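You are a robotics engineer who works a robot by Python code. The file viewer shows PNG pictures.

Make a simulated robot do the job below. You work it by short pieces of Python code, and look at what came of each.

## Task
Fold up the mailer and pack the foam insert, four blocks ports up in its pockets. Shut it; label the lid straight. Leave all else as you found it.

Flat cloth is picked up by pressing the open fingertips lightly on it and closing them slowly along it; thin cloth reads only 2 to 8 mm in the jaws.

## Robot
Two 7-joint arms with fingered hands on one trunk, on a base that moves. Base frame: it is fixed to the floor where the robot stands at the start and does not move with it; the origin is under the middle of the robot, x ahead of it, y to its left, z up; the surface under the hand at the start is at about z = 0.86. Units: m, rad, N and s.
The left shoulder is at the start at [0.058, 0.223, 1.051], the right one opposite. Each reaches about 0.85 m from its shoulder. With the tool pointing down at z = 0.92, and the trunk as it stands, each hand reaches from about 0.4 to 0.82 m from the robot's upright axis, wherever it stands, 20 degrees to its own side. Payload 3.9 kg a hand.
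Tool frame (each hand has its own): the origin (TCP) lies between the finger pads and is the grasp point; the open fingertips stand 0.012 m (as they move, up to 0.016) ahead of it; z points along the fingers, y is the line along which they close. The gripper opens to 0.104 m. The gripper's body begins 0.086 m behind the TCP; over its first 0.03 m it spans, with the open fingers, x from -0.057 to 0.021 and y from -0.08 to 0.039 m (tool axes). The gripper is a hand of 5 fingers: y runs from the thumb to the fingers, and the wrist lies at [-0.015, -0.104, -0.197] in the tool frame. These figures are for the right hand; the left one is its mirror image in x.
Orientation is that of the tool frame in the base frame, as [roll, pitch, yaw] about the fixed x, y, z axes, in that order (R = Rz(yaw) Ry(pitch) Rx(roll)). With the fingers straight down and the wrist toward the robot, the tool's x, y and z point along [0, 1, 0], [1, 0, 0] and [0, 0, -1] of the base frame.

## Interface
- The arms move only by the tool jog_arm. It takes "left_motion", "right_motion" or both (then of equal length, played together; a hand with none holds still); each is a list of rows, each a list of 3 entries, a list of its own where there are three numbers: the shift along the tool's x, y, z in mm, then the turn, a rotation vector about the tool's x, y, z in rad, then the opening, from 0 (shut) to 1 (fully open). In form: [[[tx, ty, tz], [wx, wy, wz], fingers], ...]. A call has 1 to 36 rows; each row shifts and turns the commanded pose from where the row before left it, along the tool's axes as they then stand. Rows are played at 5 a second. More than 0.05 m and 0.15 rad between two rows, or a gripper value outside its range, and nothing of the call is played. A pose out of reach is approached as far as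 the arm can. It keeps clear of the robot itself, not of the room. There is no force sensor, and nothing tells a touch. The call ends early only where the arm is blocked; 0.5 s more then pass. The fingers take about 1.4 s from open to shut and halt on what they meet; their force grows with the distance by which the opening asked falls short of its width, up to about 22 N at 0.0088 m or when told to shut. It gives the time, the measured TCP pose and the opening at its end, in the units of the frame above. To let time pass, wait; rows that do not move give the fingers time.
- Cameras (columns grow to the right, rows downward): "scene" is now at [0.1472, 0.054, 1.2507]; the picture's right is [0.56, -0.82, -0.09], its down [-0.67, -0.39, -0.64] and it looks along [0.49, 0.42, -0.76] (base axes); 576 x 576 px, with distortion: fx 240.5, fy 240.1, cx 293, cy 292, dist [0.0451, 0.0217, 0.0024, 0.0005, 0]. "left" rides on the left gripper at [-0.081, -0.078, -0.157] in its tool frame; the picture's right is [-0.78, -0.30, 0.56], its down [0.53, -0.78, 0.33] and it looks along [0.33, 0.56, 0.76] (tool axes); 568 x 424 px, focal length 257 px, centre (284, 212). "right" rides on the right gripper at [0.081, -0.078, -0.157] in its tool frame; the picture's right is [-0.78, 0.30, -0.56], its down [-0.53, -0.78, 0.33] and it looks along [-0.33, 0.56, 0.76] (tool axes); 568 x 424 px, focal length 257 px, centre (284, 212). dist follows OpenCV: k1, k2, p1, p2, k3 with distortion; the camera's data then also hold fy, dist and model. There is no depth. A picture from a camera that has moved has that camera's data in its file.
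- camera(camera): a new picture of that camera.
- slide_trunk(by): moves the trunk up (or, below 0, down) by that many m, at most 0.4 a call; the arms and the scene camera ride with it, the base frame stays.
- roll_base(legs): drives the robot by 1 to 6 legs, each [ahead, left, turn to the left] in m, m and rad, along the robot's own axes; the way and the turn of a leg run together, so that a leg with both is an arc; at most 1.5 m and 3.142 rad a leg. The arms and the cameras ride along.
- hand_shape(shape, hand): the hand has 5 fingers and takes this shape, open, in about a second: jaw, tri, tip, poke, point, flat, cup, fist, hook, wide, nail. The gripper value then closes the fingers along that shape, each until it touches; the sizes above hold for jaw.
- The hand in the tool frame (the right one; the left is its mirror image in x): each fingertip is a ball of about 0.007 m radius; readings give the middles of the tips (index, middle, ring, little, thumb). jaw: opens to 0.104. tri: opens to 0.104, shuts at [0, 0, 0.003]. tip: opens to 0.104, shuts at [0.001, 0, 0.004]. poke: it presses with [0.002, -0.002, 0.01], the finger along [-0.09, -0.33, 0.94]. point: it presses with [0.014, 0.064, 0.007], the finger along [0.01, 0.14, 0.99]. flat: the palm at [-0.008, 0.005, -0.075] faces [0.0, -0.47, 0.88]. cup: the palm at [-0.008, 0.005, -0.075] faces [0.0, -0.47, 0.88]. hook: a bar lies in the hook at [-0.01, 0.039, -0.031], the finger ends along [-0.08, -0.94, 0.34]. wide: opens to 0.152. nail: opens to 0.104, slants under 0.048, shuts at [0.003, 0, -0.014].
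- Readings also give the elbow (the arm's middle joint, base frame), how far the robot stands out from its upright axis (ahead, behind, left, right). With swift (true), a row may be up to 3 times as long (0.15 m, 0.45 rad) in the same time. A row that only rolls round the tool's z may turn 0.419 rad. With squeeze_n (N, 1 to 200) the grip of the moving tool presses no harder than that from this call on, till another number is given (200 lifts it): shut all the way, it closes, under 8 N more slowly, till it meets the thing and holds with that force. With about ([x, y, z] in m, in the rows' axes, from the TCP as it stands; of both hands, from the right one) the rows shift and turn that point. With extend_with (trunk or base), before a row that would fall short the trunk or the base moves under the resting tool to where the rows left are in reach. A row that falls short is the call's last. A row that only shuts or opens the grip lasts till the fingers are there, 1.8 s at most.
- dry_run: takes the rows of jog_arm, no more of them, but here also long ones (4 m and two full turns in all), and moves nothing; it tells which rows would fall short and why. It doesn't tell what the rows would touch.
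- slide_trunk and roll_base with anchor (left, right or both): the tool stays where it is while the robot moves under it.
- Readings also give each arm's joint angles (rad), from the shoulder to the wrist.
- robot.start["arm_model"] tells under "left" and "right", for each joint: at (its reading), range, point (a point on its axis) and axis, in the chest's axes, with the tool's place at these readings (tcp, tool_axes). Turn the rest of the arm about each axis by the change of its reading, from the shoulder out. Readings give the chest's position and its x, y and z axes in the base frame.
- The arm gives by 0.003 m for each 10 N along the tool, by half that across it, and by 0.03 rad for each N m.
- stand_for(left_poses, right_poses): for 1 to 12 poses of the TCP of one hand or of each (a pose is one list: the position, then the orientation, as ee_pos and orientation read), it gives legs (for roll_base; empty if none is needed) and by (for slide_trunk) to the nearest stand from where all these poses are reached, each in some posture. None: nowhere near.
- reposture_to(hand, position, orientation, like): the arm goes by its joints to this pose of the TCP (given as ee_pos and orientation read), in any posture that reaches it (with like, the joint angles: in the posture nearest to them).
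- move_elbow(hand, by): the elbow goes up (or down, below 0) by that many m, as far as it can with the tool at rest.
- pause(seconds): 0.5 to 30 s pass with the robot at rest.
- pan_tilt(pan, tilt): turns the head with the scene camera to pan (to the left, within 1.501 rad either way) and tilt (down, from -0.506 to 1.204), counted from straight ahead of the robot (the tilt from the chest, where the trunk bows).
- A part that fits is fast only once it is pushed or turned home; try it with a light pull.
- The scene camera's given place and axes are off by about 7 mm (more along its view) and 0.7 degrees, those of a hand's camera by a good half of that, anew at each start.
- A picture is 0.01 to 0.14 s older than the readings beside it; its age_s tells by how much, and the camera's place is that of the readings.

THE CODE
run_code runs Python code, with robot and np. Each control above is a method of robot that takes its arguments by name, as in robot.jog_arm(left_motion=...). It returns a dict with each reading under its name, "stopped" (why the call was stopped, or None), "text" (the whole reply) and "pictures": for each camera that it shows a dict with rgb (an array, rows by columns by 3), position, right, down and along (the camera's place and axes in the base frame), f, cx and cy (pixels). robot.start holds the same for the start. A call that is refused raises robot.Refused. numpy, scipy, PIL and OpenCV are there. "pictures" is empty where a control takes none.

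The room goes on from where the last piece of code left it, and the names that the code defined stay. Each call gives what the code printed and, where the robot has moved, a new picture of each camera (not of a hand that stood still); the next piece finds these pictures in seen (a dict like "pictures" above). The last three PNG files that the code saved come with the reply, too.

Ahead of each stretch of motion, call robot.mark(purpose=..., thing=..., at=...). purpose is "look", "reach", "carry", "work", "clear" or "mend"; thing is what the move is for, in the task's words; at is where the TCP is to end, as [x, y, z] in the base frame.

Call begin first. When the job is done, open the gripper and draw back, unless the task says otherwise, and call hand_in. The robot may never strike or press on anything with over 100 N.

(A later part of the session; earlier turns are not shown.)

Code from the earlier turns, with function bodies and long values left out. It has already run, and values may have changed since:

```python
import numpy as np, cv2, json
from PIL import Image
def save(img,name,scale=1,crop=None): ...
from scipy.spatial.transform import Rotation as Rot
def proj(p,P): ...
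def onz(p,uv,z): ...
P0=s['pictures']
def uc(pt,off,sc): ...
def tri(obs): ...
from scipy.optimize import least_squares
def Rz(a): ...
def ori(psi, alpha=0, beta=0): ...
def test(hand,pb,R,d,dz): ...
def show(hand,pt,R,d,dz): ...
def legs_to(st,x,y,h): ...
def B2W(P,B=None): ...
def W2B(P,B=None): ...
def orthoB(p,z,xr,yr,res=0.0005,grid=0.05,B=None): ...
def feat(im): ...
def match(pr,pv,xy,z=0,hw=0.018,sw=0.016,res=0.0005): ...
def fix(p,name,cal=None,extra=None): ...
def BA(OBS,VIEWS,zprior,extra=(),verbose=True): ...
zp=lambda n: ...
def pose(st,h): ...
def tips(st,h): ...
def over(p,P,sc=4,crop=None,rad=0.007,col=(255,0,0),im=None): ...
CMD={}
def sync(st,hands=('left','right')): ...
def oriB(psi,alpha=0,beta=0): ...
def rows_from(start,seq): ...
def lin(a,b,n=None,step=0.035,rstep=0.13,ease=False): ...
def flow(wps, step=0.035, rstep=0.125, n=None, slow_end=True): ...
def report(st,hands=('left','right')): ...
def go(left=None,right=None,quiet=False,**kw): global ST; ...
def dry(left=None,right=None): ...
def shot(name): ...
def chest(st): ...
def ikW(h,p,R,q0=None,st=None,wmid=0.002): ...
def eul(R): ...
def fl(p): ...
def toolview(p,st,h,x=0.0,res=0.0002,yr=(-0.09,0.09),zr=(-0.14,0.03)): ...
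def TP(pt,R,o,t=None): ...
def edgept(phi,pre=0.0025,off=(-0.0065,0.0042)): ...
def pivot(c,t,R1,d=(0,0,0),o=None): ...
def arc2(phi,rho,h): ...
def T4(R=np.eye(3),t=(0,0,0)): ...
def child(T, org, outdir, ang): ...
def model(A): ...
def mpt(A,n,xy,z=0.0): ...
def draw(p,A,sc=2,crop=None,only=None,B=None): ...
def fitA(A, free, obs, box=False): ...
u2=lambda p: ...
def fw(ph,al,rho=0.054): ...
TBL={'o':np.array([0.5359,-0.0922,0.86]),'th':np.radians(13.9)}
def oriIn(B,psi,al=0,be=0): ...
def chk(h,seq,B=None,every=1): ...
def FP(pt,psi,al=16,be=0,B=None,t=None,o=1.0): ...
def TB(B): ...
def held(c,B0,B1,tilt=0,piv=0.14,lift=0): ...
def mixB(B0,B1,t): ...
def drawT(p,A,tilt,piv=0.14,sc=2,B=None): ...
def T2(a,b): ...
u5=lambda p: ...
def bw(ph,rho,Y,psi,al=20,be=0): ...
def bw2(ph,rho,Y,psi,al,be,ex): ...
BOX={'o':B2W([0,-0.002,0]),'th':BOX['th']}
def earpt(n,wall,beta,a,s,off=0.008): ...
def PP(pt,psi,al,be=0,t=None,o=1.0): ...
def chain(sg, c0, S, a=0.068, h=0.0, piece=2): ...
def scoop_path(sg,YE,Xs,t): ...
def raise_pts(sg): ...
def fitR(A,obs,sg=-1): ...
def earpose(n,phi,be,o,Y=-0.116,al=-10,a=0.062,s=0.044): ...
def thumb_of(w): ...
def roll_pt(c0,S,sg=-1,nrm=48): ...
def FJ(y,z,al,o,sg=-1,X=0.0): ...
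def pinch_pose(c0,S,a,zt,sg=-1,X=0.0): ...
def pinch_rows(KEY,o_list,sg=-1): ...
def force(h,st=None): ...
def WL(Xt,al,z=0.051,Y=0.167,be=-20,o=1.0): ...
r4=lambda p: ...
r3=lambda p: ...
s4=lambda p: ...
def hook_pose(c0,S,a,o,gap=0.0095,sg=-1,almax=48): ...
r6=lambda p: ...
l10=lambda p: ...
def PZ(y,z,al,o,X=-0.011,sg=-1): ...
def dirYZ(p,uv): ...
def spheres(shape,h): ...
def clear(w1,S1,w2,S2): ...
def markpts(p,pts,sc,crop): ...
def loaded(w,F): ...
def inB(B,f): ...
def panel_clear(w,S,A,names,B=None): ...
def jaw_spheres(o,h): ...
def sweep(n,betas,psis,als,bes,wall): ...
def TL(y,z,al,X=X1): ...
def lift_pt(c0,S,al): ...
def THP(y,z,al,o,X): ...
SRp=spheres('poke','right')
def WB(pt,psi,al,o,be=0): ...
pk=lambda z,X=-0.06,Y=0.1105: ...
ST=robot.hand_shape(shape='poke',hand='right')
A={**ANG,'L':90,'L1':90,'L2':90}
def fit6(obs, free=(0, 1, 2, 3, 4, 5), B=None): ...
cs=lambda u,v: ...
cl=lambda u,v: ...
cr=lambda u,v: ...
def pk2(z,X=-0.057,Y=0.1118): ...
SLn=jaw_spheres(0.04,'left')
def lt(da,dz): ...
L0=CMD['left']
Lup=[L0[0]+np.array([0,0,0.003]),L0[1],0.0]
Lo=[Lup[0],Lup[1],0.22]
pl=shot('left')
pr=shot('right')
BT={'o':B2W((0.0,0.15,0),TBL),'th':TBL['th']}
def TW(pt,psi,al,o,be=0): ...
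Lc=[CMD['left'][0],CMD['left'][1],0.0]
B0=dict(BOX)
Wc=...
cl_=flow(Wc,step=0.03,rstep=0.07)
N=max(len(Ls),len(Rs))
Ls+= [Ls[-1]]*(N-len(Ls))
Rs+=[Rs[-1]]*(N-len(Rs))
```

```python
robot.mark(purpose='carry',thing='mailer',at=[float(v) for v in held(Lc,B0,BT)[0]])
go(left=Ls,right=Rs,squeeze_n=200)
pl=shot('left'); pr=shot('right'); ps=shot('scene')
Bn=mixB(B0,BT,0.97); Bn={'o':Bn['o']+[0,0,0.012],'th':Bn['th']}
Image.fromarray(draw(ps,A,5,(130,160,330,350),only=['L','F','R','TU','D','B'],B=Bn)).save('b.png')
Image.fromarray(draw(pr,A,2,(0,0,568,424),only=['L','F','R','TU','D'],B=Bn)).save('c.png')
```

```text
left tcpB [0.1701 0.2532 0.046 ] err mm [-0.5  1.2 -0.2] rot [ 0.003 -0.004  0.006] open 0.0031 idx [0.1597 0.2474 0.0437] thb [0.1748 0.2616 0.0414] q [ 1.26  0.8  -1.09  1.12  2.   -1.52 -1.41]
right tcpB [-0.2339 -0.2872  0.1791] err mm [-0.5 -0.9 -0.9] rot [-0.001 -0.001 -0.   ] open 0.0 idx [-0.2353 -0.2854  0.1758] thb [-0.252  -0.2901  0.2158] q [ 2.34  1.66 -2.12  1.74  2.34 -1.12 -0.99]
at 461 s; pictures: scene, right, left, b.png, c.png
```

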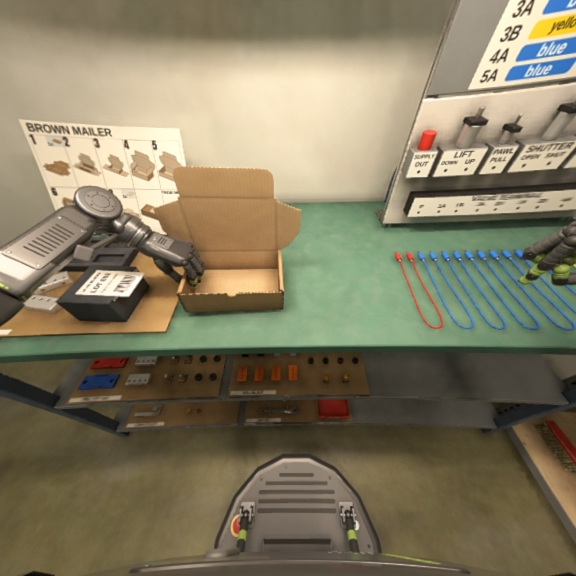

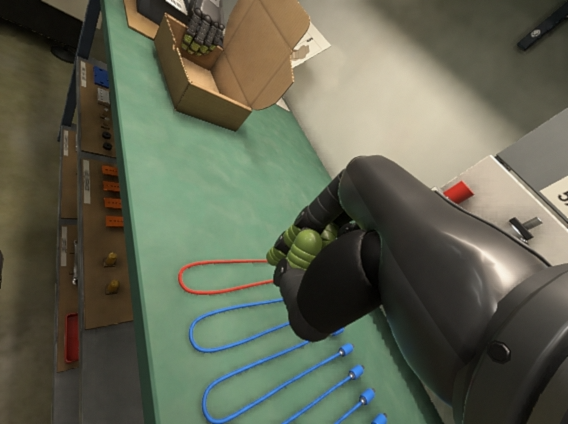

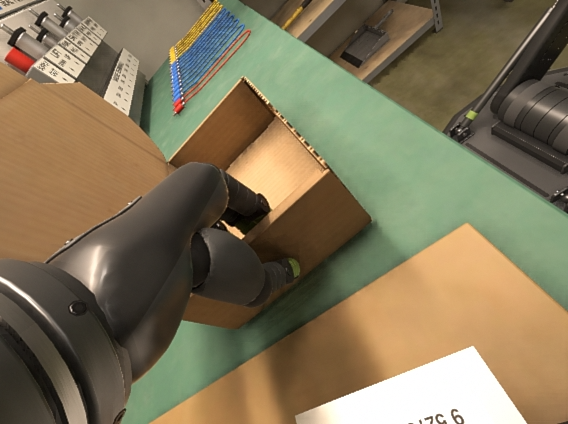

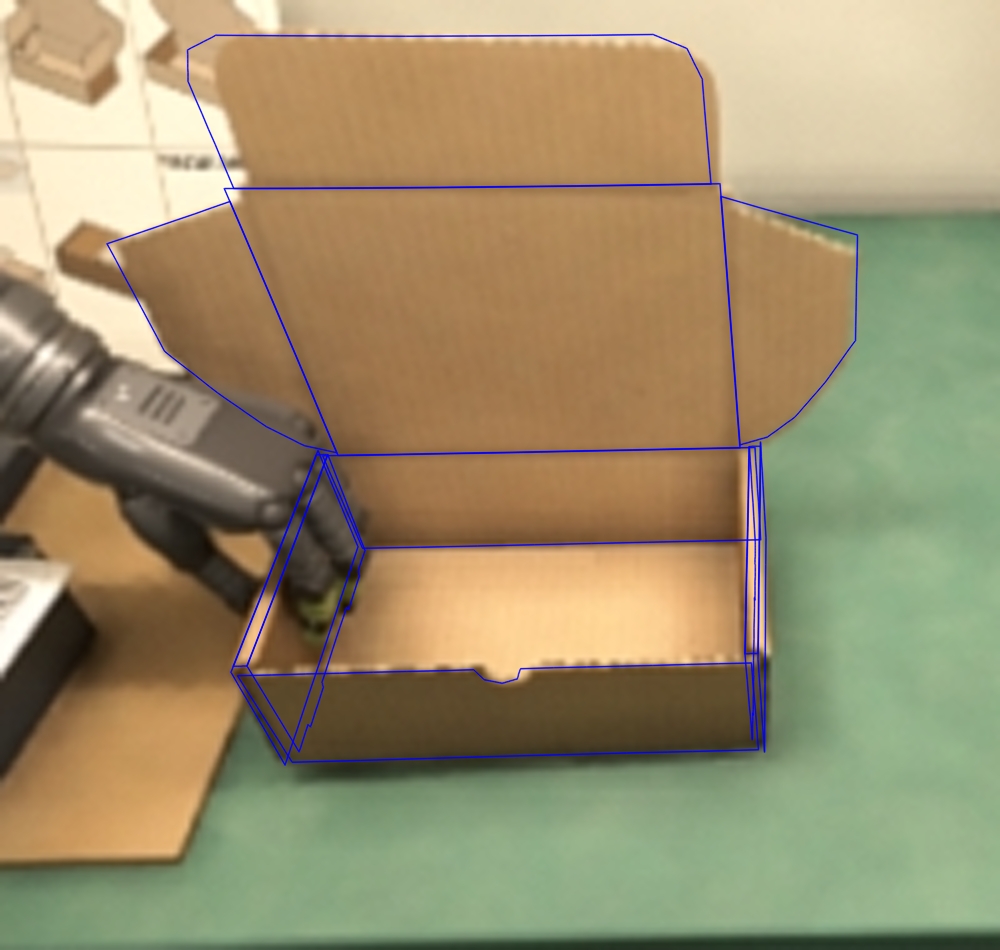

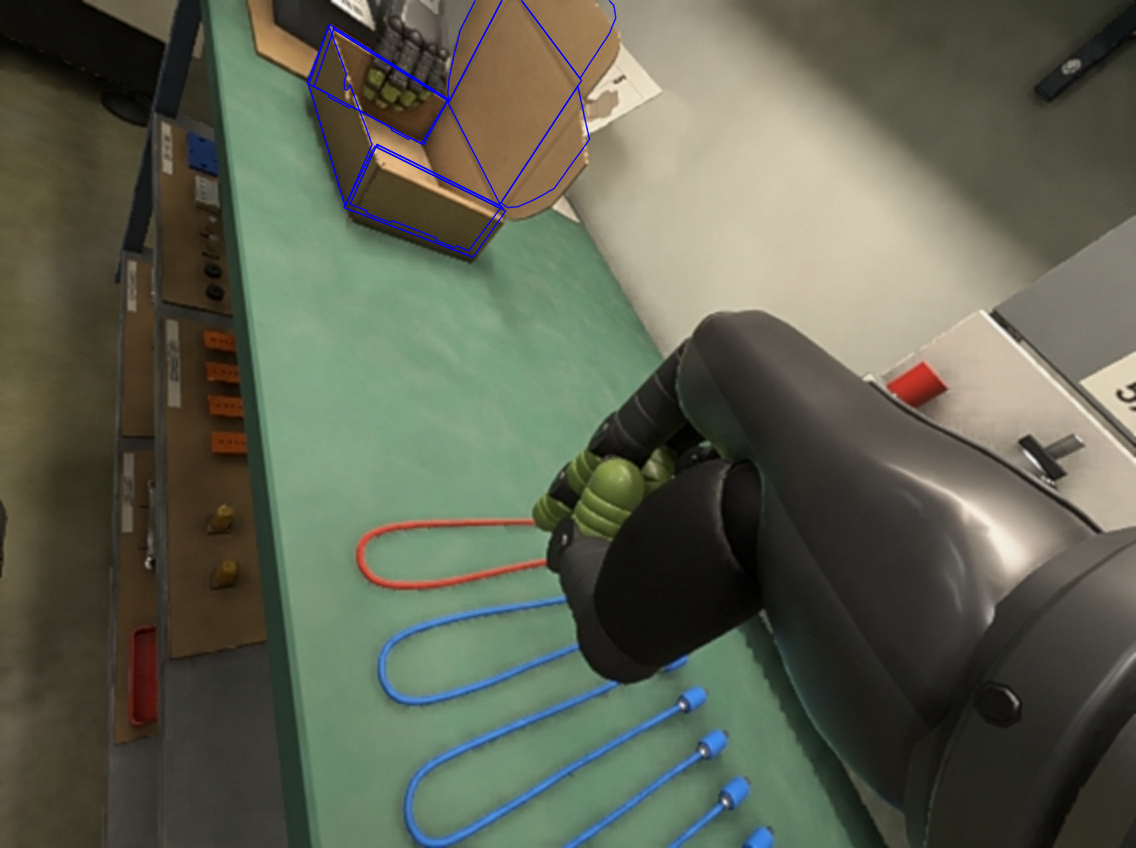

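```python
print(type(P0), list(P0.keys()) if isinstance(P0,dict) else None)
p0=P0 if 'rgb' in P0 else P0['scene']
save(p0['rgb'],'a.png',2)
for uv in [(60,400),(100,450),(30,330)]:
    print(uv, W2B(onz(fix(p0,'scene'),np.array(uv),0.0),TBL))
```

```text
<class 'dict'> ['scene', 'right', 'left']
(60, 400) [[-0.4175  1.6461 -0.86  ]]
(100, 450) [[-0.515  1.248 -0.86 ]]
(30, 330) [[-0.1636  2.2652 -0.86  ]]
at 461 s; pictures: a.png
```

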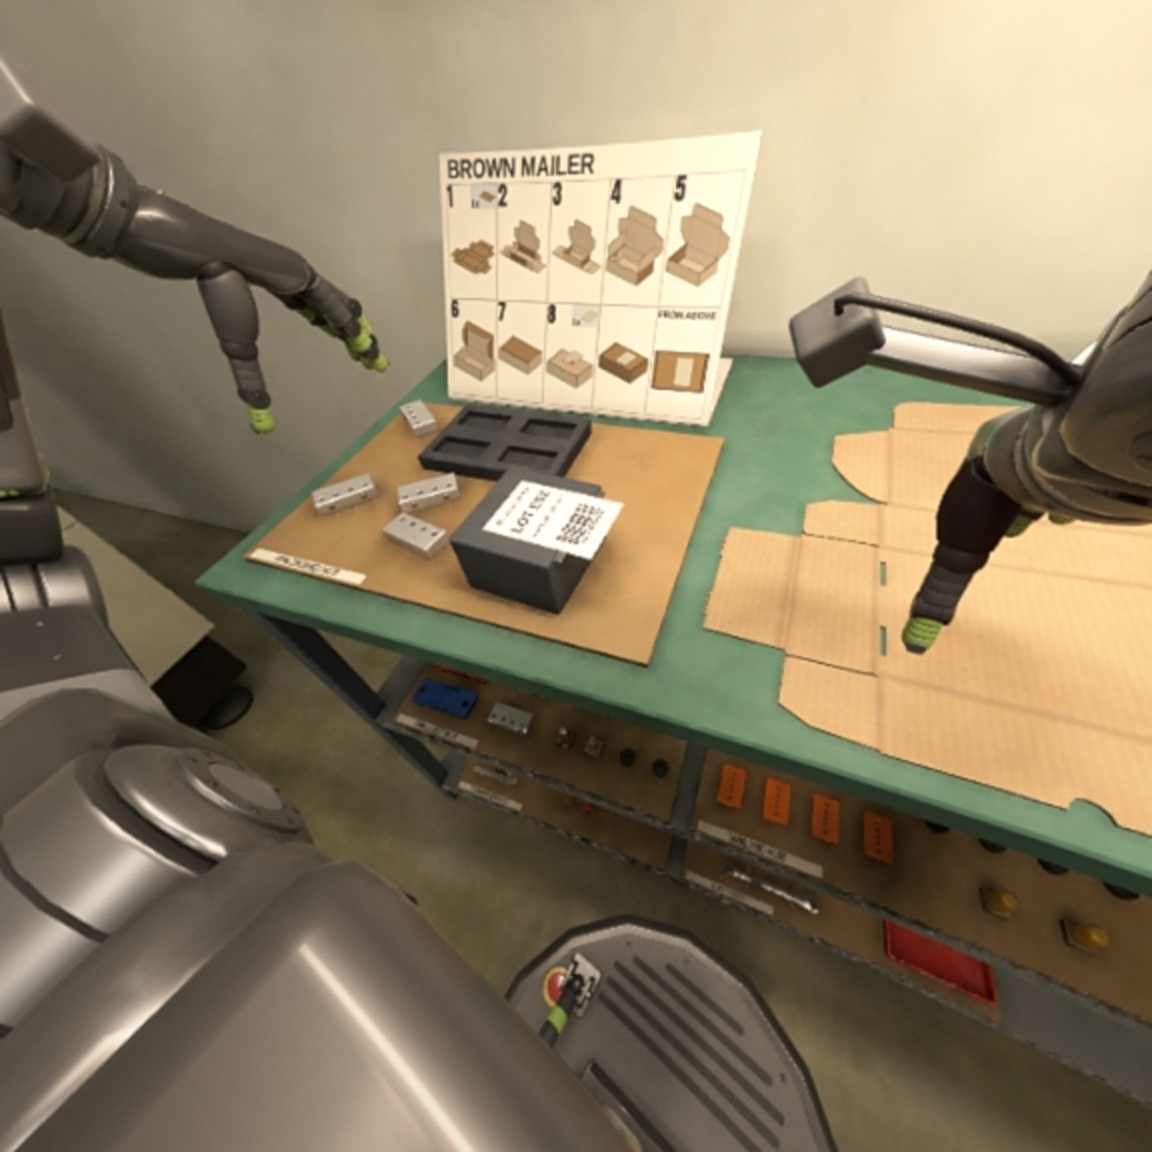

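```python
pf=fix(p0,'scene')
def orthoT(p,z,x0,x1,y0,y1,res=0.0005,grid=0.05,B=None):
    B=B or TBL
    xs=np.arange(x1,x0,-res); ys=np.arange(y1,y0,-res); Yg,Xg=np.meshgrid(ys,xs)
    uv=proj(p,B2W(np.c_[Xg.ravel(),Yg.ravel(),np.full(Xg.size,z)],B)).reshape(*Xg.shape,2).astype(np.float32)
    im=cv2.remap(p['rgb'],uv[...,0],uv[...,1],cv2.INTER_CUBIC)
    if grid:
        for x in np.arange(np.ceil(x0/grid)*grid,x1,grid):
            r_=int(round((x1-x)/res)); cv2.line(im,(0,r_),(12,r_),(255,0,0),1); cv2.putText(im,'%.2f'%x,(14,r_+4),0,0.4,(255,0,0),1)
        for y in np.arange(np.ceil(y0/grid)*grid,y1,grid):
            c_=int(round((y1-y)/res)); cv2.line(im,(c_,0),(c_,12),(255,0,0),1); cv2.putText(im,'%.2f'%y,(c_-14,24),0,0.4,(255,0,0),1)
    return im
Image.fromarray(orthoT(pf,0.028,-0.13,0.27,0.35,0.85)).save('a.png')
```

```text
at 461 s; pictures: a.png
```

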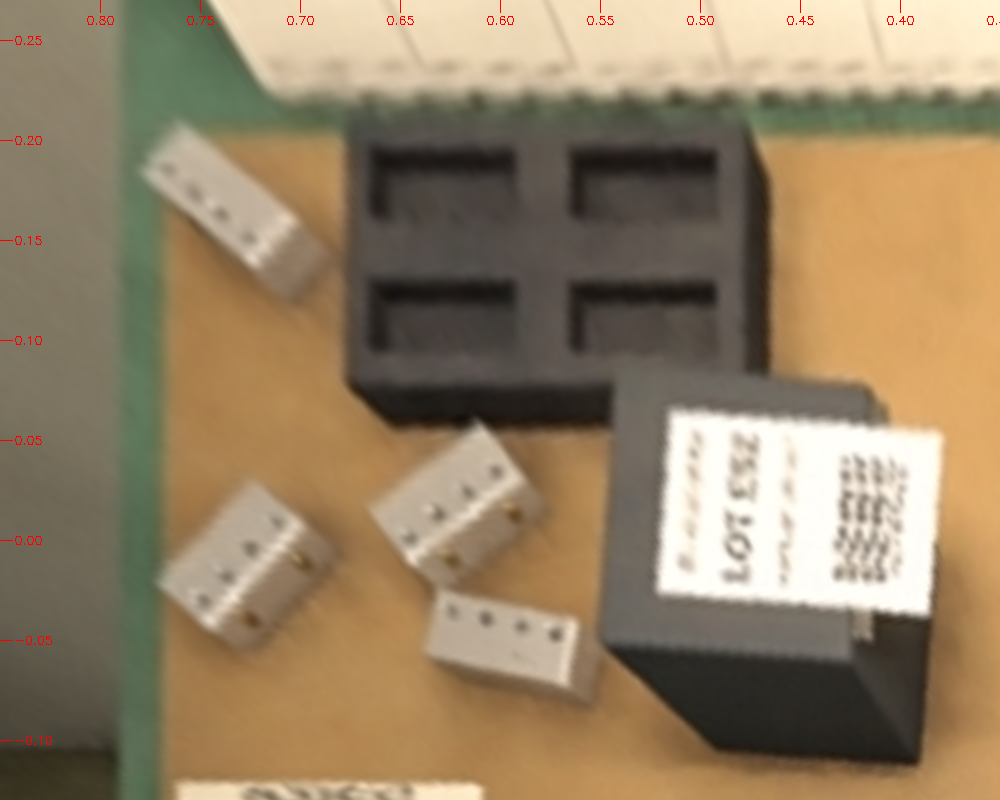

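```python
def eu(w): return [float(v) for v in np.r_[w[0],Rot.from_matrix(w[1]).as_euler('xyz')]]
poses={'foam':TW((0.145,0.62,0.02),0,10,0),'A':TW((-0.048,0.60,0.026),-12,5,0),'B':TW((0.02,0.625,0.026),42,5,0),'C':TW((-0.01,0.73,0.026),42,5,0),'D':TW((0.165,0.735,0.026),-40,15,0),
'pBR':TW((0.035,0.10,0.033),0,15,0),'pFR':TW((-0.03,0.10,0.033),0,-5,0),'pBRup':TW((0.0,0.10,0.12),0,15,0)}
r=robot.stand_for(left_poses=[eu(w) for w in poses.values()]); print(r['text'])
c,Rc_=chest(ST); print(c,W2B(c,TBL))
for Yb in(0.28,0.31,0.34,0.37):
    sh=Rz(TBL['th'])@np.array([0,Yb-W2B(c,TBL)[1],0]); out=[]
    for k,w in poses.items():
        q,e,W=ikW('left',w[0]-sh,w[1],np.array([1.0,0.3,-0.8,1.0,0.5,-0.5,0.0])); out.append((k,round(e,4),round(q[3],2)))
    print(Yb,out)
```

```text
legs: [[0.075, 0.3, 0.0]]
by: -0.2
[-0.003  -0.2276  1.1549] [-0.5556 -0.002   0.2949]
0.28 [('foam', np.float64(0.0), np.float64(1.16)), ('A', np.float64(0.0), np.float64(1.95)), ('B', np.float64(0.0), np.float64(1.7)), ('C', np.float64(0.0), np.float64(1.72)), ('D', np.float64(0.0311), np.float64(0.13)), ('pBR', np.float64(0.0), np.float64(1.07)), ('pFR', np.float64(0.0), np.float64(1.11)), ('pBRup', np.float64(0.0), np.float64(1.28))]
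0.31 [('foam', np.float64(0.0), np.float64(1.2)), ('A', np.float64(0.0), np.float64(1.99)), ('B', np.float64(0.0), np.float64(1.71)), ('C', np.float64(0.0), np.float64(1.76)), ('D', np.float64(0.021), np.float64(0.13)), ('pBR', np.float64(0.0), np.float64(0.91)), ('pFR', np.float64(0.0), np.float64(0.95)), ('pBRup', np.float64(0.0), np.float64(1.14))]
0.34 [('foam', np.float64(0.0), np.float64(1.23)), ('A', np.float64(0.0), np.float64(2.02)), ('B', np.float64(0.0), np.float64(1.72)), ('C', np.float64(0.0), np.float64(1.79)), ('D', np.float64(0.0116), np.float64(0.13)), ('pBR', np.float64(0.0114), np.float64(0.84)), ('pFR', np.float64(0.0091), np.float64(0.87)), ('pBRup', np.float64(0.0014), np.float64(0.99))]
0.37 [('foam', np.float64(0.0), np.float64(1.25)), ('A', np.float64(0.0), np.float64(2.04)), ('B', np.float64(0.0001), np.float64(1.71)), ('C', np.float64(0.0), np.float64(1.82)), ('D', np.float64(0.0029), np.float64(0.14)), ('pBR', np.float64(0.0311), np.float64(0.86)), ('pFR', np.float64(0.0285), np.float64(0.9)), ('pBRup', np.float64(0.0213), np.float64(1.01))]
at 461 s; pictures: scene
```

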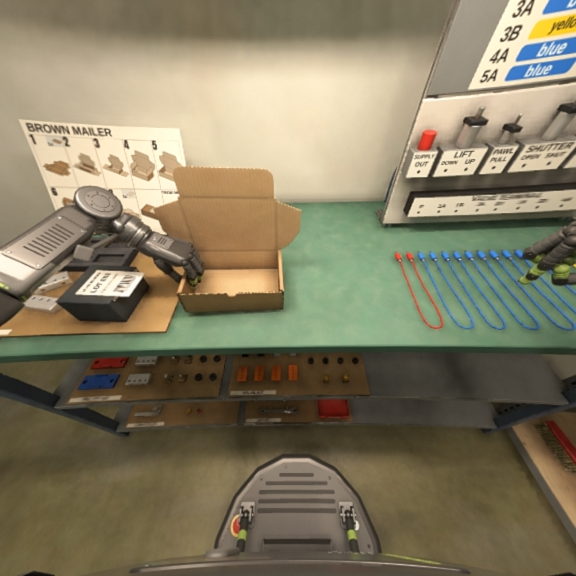

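```python
ps=shot('scene')
for nm,uv in [('nose',(294,455)),('low shelf',(294,425)),('mid shelf',(294,399))]:
    print(nm,[np.round(W2B(onz(ps,np.array(uv),z),TBL)[0][[0,2]]+[0,0.86],3) for z in(0.1,0.2,0.3,0.45,0.55)])
# nose seen by the left hand camera too
pl=shot('left')
X_,e=tri([(ps,np.array((294,455.))),(pf,np.array((316,458.)))]); print(W2B(X_,TBL),e)
X_,e=tri([(ps,np.array((227.5,399.))),(pf,np.array((343,417.)))]); print('mid shelf joint',W2B(X_,TBL),e)
X_,e=tri([(ps,np.array((245,425.))),(pf,np.array((340,437.)))]); print('low shelf joint',W2B(X_,TBL),e)
for Xb,Yb in((0.04,0.31),(0.04,0.29),(0.05,0.30)):
    sh=Rz(TBL['th'])@np.array([Xb,Yb-W2B(c,TBL)[1],0]); out=[]
    for k,w in poses.items():
        w=[w[0]+(Rz(TBL['th'])@np.array([0,0.012,0]) if k[0]=='p' else 0),w[1]]
        q,e,W=ikW('left',w[0]-sh,w[1],np.array([1.0,0.3,-0.8,1.0,0.5,-0.5,0.0])); out.append((k,round(float(e),4),round(float(q[1]),2),round(float(q[3]),2)))
    print(Xb,Yb,out)
```

```text
nose [array([-0.272,  0.1  ]), array([-0.285,  0.2  ]), array([-0.298,  0.3  ]), array([-0.318,  0.45 ]), array([-0.331,  0.55 ])]
low shelf [array([-0.161,  0.1  ]), array([-0.183,  0.2  ]), array([-0.205,  0.3  ]), array([-0.238,  0.45 ]), array([-0.26,  0.55])]
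mid shelf [array([-0.049,  0.1  ]), array([-0.08,  0.2 ]), array([-0.111,  0.3  ]), array([-0.157,  0.45 ]), array([-0.188,  0.55 ])]
[-0.5997  0.0535  2.3393] [array([-10294., -10455.]), array([-10316., -10458.])]
mid shelf joint [-0.1519  0.2375 -0.4111] [array([ 0.1, -0.1]), array([-0.1,  0.1])]
low shelf joint [-0.1402  0.2356 -0.8068] [array([ 0.5, -1.5]), array([-0.7,  1.5])]
0.04 0.31 [('foam', 0.0, 0.8, 1.42), ('A', 0.0, 1.27, 2.13), ('B', 0.0001, 0.95, 1.88), ('C', 0.0, 1.23, 1.92), ('D', 0.0001, 0.59, 0.35), ('pBR', 0.0, -0.26, 1.17), ('pFR', 0.0, -0.26, 1.2), ('pBRup', 0.0, -0.25, 1.35)]
0.04 0.29 [('foam', 0.0, 0.83, 1.4), ('A', 0.0, 1.29, 2.11), ('B', 0.0001, 0.99, 1.88), ('C', 0.0, 1.22, 1.89), ('D', 0.0043, 0.58, 0.14), ('pBR', 0.0, -0.2, 1.25), ('pFR', 0.0, -0.19, 1.29), ('pBRup', 0.0, -0.18, 1.43)]
0.05 0.3 [('foam', 0.0, 0.83, 1.46), ('A', 0.0, 1.31, 2.16), ('B', 0.0, 0.99, 1.92), ('C', 0.0, 1.24, 1.94), ('D', 0.0, 0.64, 0.43), ('pBR', 0.0, -0.22, 1.25), ('pFR', 0.0, -0.22, 1.29), ('pBRup', 0.0, -0.22, 1.43)]
at 461 s; pictures: none, as the robot has not moved
```

```python
BT={'o':B2W((0.0,0.158,0),TBL),'th':TBL['th']}
d1=held(Lc,B0,BT,lift=0.005); d2=held(Lc,B0,BT,lift=-0.0005)
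op=[d2[0],d2[1],0.22]
go(left=[d1,d2,op],quiet=True)
BOX.update(BT)
robot.mark(purpose='reach',thing='foam insert',at=[float(v) for v in B2W((0.0,0.62,0.17),TBL)])
up=flow([op,[op[0]+[0,0,0.045],op[1],0.25],TW((-0.025,0.285,0.125),-80,8,0.35),TW((-0.045,0.31,0.17),-25,8,0.45)],step=0.035)
dry(left=up)
go(left=up)
ST=robot.roll_base(legs=[[0.042,0.31,0.0]]); sync(ST); print(ST['text'][:300])
print(W2B(chest(ST)[0],TBL))
ps=shot('scene'); pl=shot('left'); pr=shot('right')
save(ps['rgb'],'a.png',2); save(pl['rgb'],'b.png',2); save(pr['rgb'],'c.png',2)
```

```text
every row is in reach
left fingertips at the last pose, as now bent (base frame): [[0.435, 0.187, 1.029], [0.437, 0.204, 1.029], [0.439, 0.221, 1.033], [0.443, 0.237, 1.045], [0.398, 0.202, 1.024]]
left tcpB [-0.0467  0.1532  0.1692] err mm [-1.7  1.2 -0.8] rot [ 0.003 -0.003 -0.001] open 0.0456 idx [-0.0217  0.1346  0.1696] thb [-0.0746  0.1664  0.1614] q [ 1.32  1.3  -1.03  1.92  1.43 -1.05  0.2 ]
time: 468.6
left_ee_pos: [0.3826, 0.5061, 1.0304]
left_orientation: [3.001, -0.005, 1.378]
left_opening: 0.0452
left_shape: jaw
left_fingertips: [[-0.0063, 0.0303, 0.0039], [0.0109, 0.0296, 0.0039], [0.0282, 0.0314, 0.0006], [0.0424, 0.0328, -0.0114], [0.0001, -0.0317, 0.0034]]
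left_joint angles: [1
[-0.5144  0.3042  0.2958]
at 469 s; pictures: scene, right, left, a.png, b.png, c.png
```

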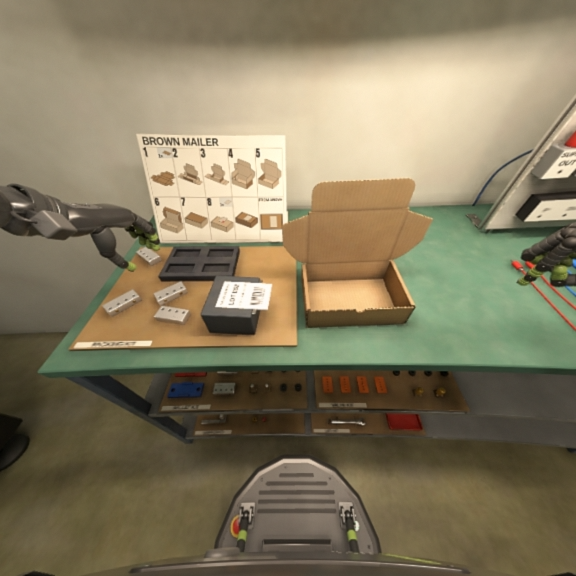

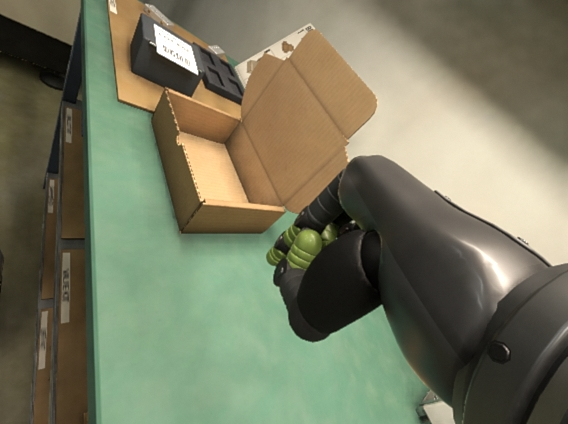

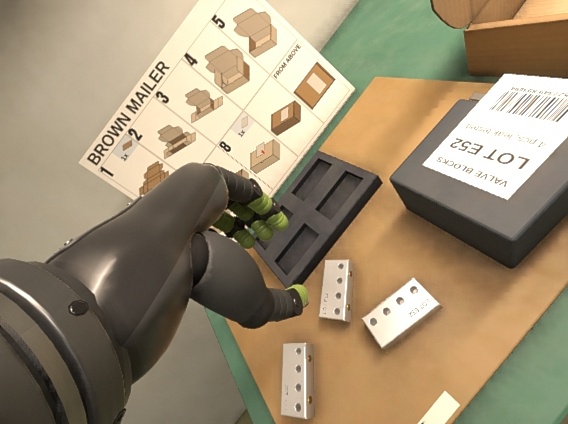

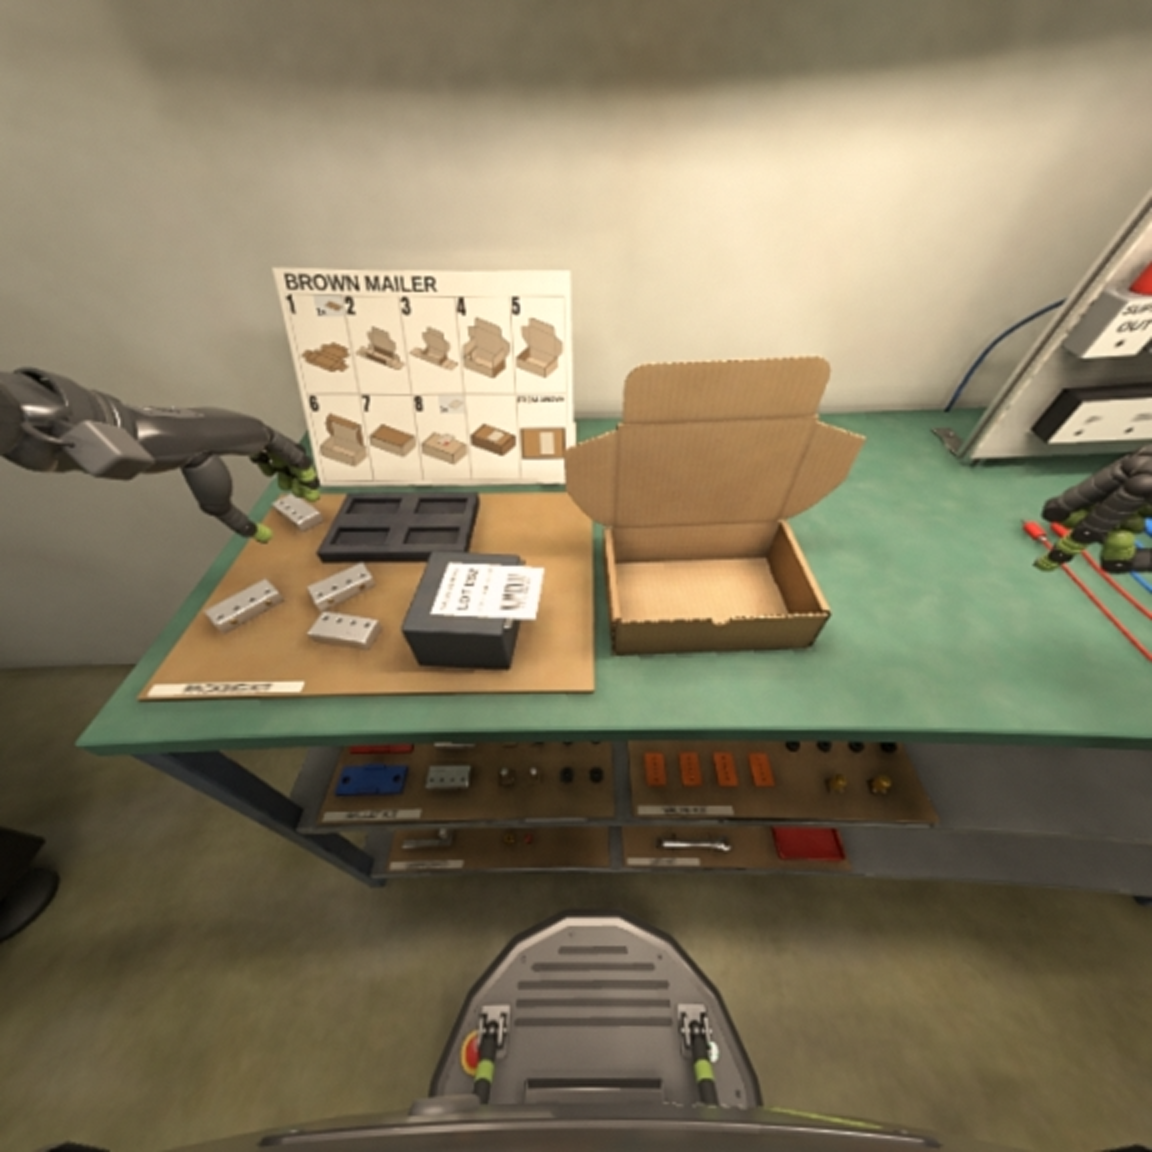

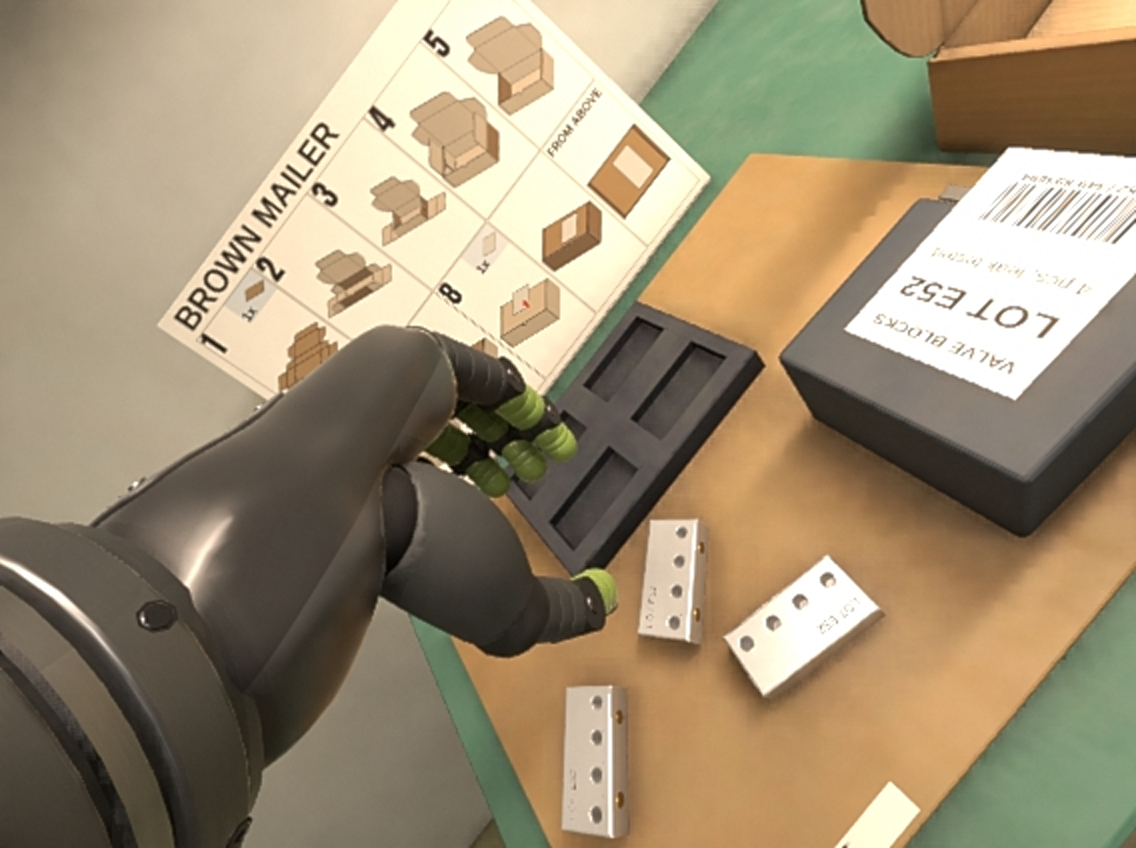

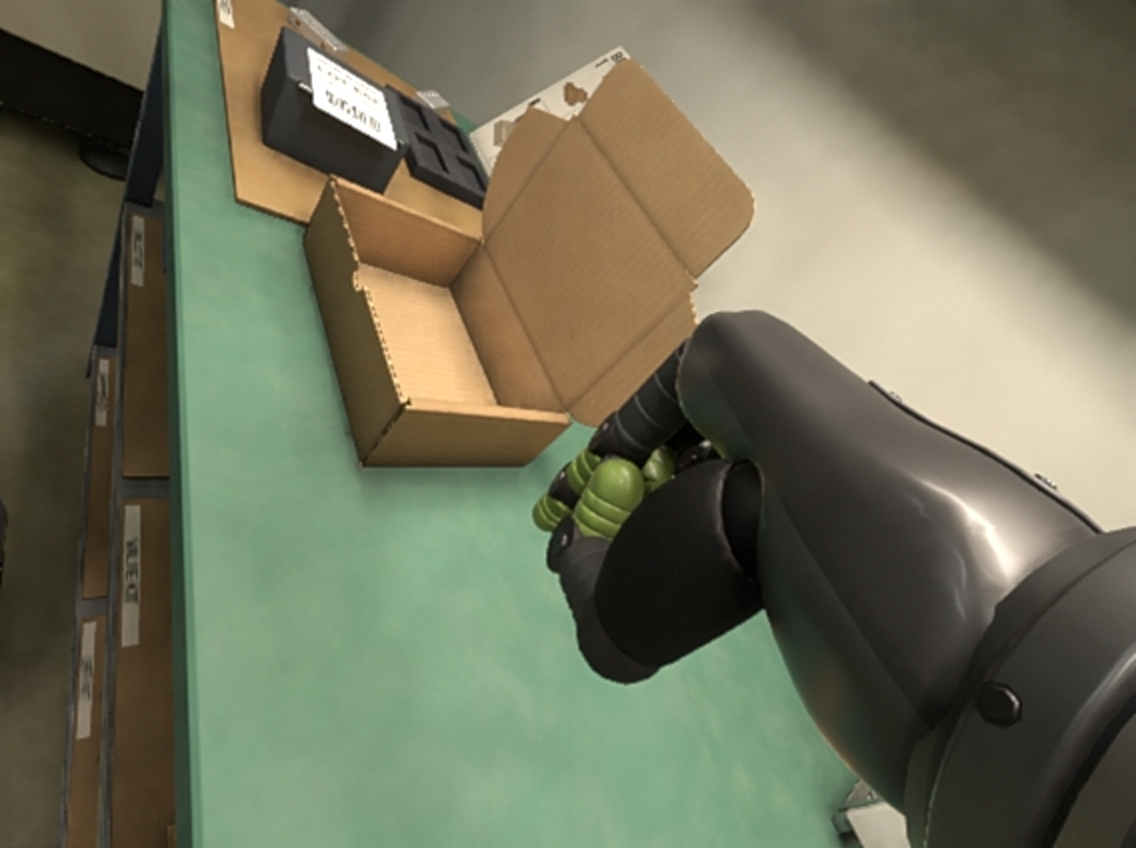

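```python
Ks,Kl,Kr=ps,pl,pr
def enh(im,g=0.55): return (255*(im/255.)**g).astype(np.uint8)
save(enh(Kl['rgb']),'a.png',7,(240,140,395,295))
save(enh(Ks['rgb']),'b.png',10,(130,235,250,290))
save(Kl['rgb'],'c.png',6,(270,250,450,424))
```

```text
at 469 s; pictures: a.png, b.png, c.png
```

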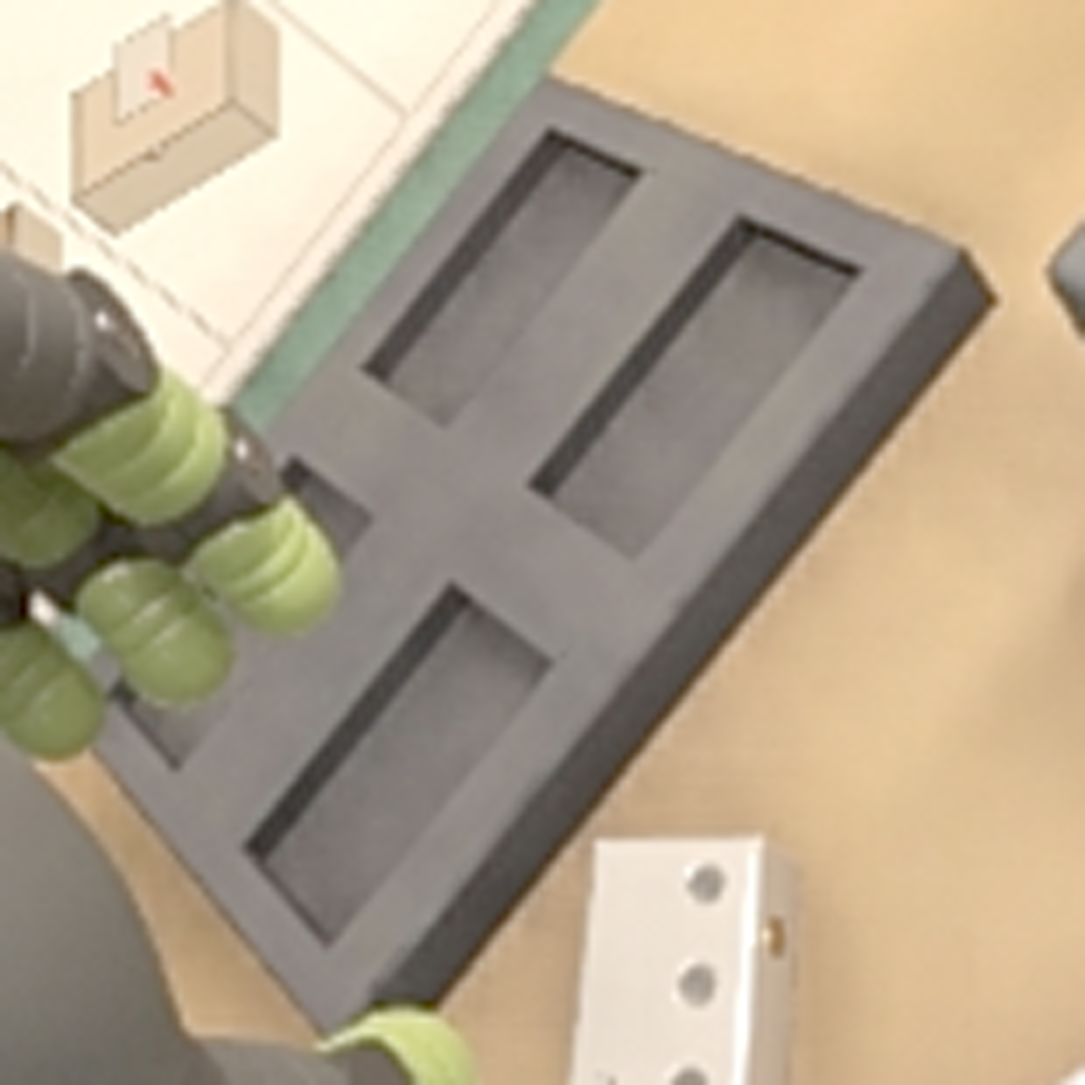

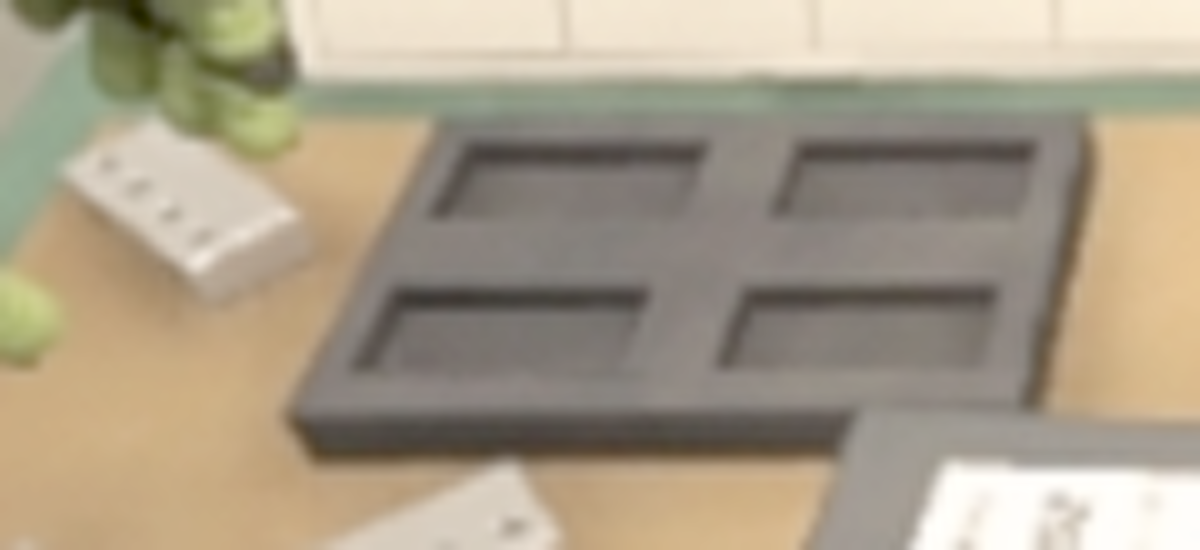

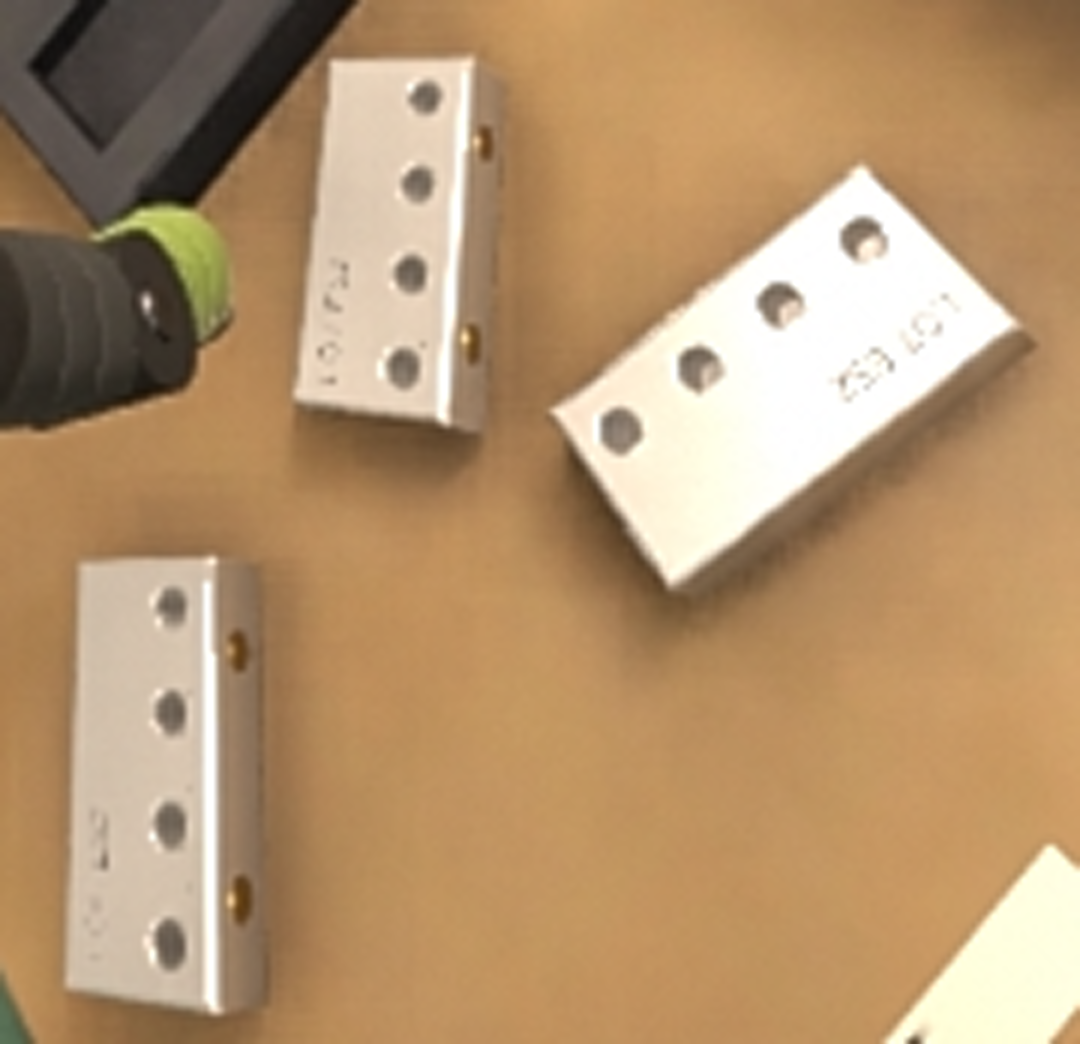

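```python
ul=lambda u,v:uc((u,v),(240,140),7); us=lambda u,v:uc((u,v),(130,235),10)
FN=['fx','fy','px0','px1','py0','py1','dep','thk']
def fpt(d,k):
    sx,sy,ix,iy,lv=k   # ix,iy: 0 inner pocket edge,1 outer pocket edge,2 rim ; lv 0 top,1 pocket floor,2 bottom
    return np.array([sx*[d['px0'],d['px1'],d['fx']][ix],sy*[d['py0'],d['py1'],d['fy']][iy],-[0,d['dep'],d['thk']][lv]])
ob=[(Kl,(1,-1,2,2,0),ul(550,77)),(Kl,(-1,-1,2,2,0),ul(960,247)),(Kl,(-1,-1,2,2,2),ul(997,298)),
(Kl,(1,-1,1,1,0),ul(549,126)),(Kl,(1,-1,0,1,0),ul(644,172)),(Kl,(1,-1,0,0,0),ul(446,428)),(Kl,(1,-1,1,0,0),ul(359,368)),(Kl,(1,-1,1,1,1),ul(565,148)),
(Kl,(-1,-1,0,1,0),ul(741,215)),(Kl,(-1,-1,1,1,0),ul(866,268)),(Kl,(-1,-1,1,0,0),ul(636,558)),(Kl,(-1,-1,0,0,0),ul(526,486)),(Kl,(-1,-1,0,1,1),ul(755,238)),
(Kl,(-1,1,0,0,0),ul(451,581)),(Kl,(-1,1,1,0,0),ul(553,661)),(Kl,(-1,1,1,1,0),ul(328,946)),(Kl,(-1,1,0,1,0),ul(243,848)),(Kl,(-1,1,0,1,1),ul(263,858)),
(Kl,(1,1,1,0,0),ul(294,457)),(Kl,(1,1,0,0,0),ul(373,518)),(Kl,(1,1,0,1,0),ul(178,772)),
(Ks,(1,1,2,2,0),us(436,120)),(Ks,(1,-1,2,2,0),us(1086,118)),(Ks,(-1,1,2,2,0),us(288,412)),(Ks,(-1,1,2,2,2),us(312,457)),
(Ks,(1,1,1,1,0),us(468,142)),(Ks,(1,1,1,0,0),us(710,142)),(Ks,(1,1,0,1,0),us(428,218)),(Ks,(1,-1,1,0,0),us(796,141)),(Ks,(1,-1,1,1,0),us(1038,141)),(Ks,(1,-1,0,0,0),us(770,217)),
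(Ks,(-1,1,0,1,0),us(393,287)),(Ks,(-1,1,0,0,0),us(653,287)),(Ks,(-1,1,1,1,0),us(350,372)),(Ks,(-1,-1,0,0,0),us(742,287)),(Ks,(-1,-1,0,1,0),us(1003,286)),(Ks,(-1,-1,1,0,0),us(716,371))]
def ff(x):
    d=dict(zip(FN,x[4:]/1000)); return np.concatenate([proj(p,B2W(Rz(np.radians(x[3]))@fpt(d,k)+x[:3]/1000,TBL))[0]-uv for p,k,uv in ob])
r_=least_squares(ff,[150,580,25,0,68,101,15,52,14,87,10,20]); print(np.round(r_.x,1)); print(np.round(r_.fun,1))
FO=dict(zip(FN,r_.x[4:]/1000)); FOP=r_.x[:4].copy()
# blocks
ub=lambda u,v:uc((u,v),(270,250),6)
save(Ks['rgb'],'b.png',10,(95,275,200,330))
```

```text
[140.4 575.5  31.   -0.5  64.6  99.2  15.3  50.6  13.2  86.6   7.8  20.3]
[-0.5 -0.8 -0.4 -0.4 -0.6  0.   0.2  0.3  0.3  0.   0.  -0.   0.5  0.2  0.2 -0.2 -0.1 -0.  -0.4  0.4 -0.2  0.4  0.3 -0.1  0.1 -0.5  0.2  0.1  0.   0.4  0.1
  0.3  0.1 -0.1  0.3  0.1  0.2 -0.3  0.3  0.2 -0.  -0.2  0.4 -0.7  0.1 -0.5 -0.6 -0.3  0.3  0.4 -0.1  0.   0.1  0.  -0.  -0.   0.2  0.1  0.1  0.   0.   0.
 -0.1  0.1 -0.1  0.  -0.2  0.2  0.3 -0.  -0.2 -0.  -0.2  0.1]
at 469 s; pictures: b.png
```

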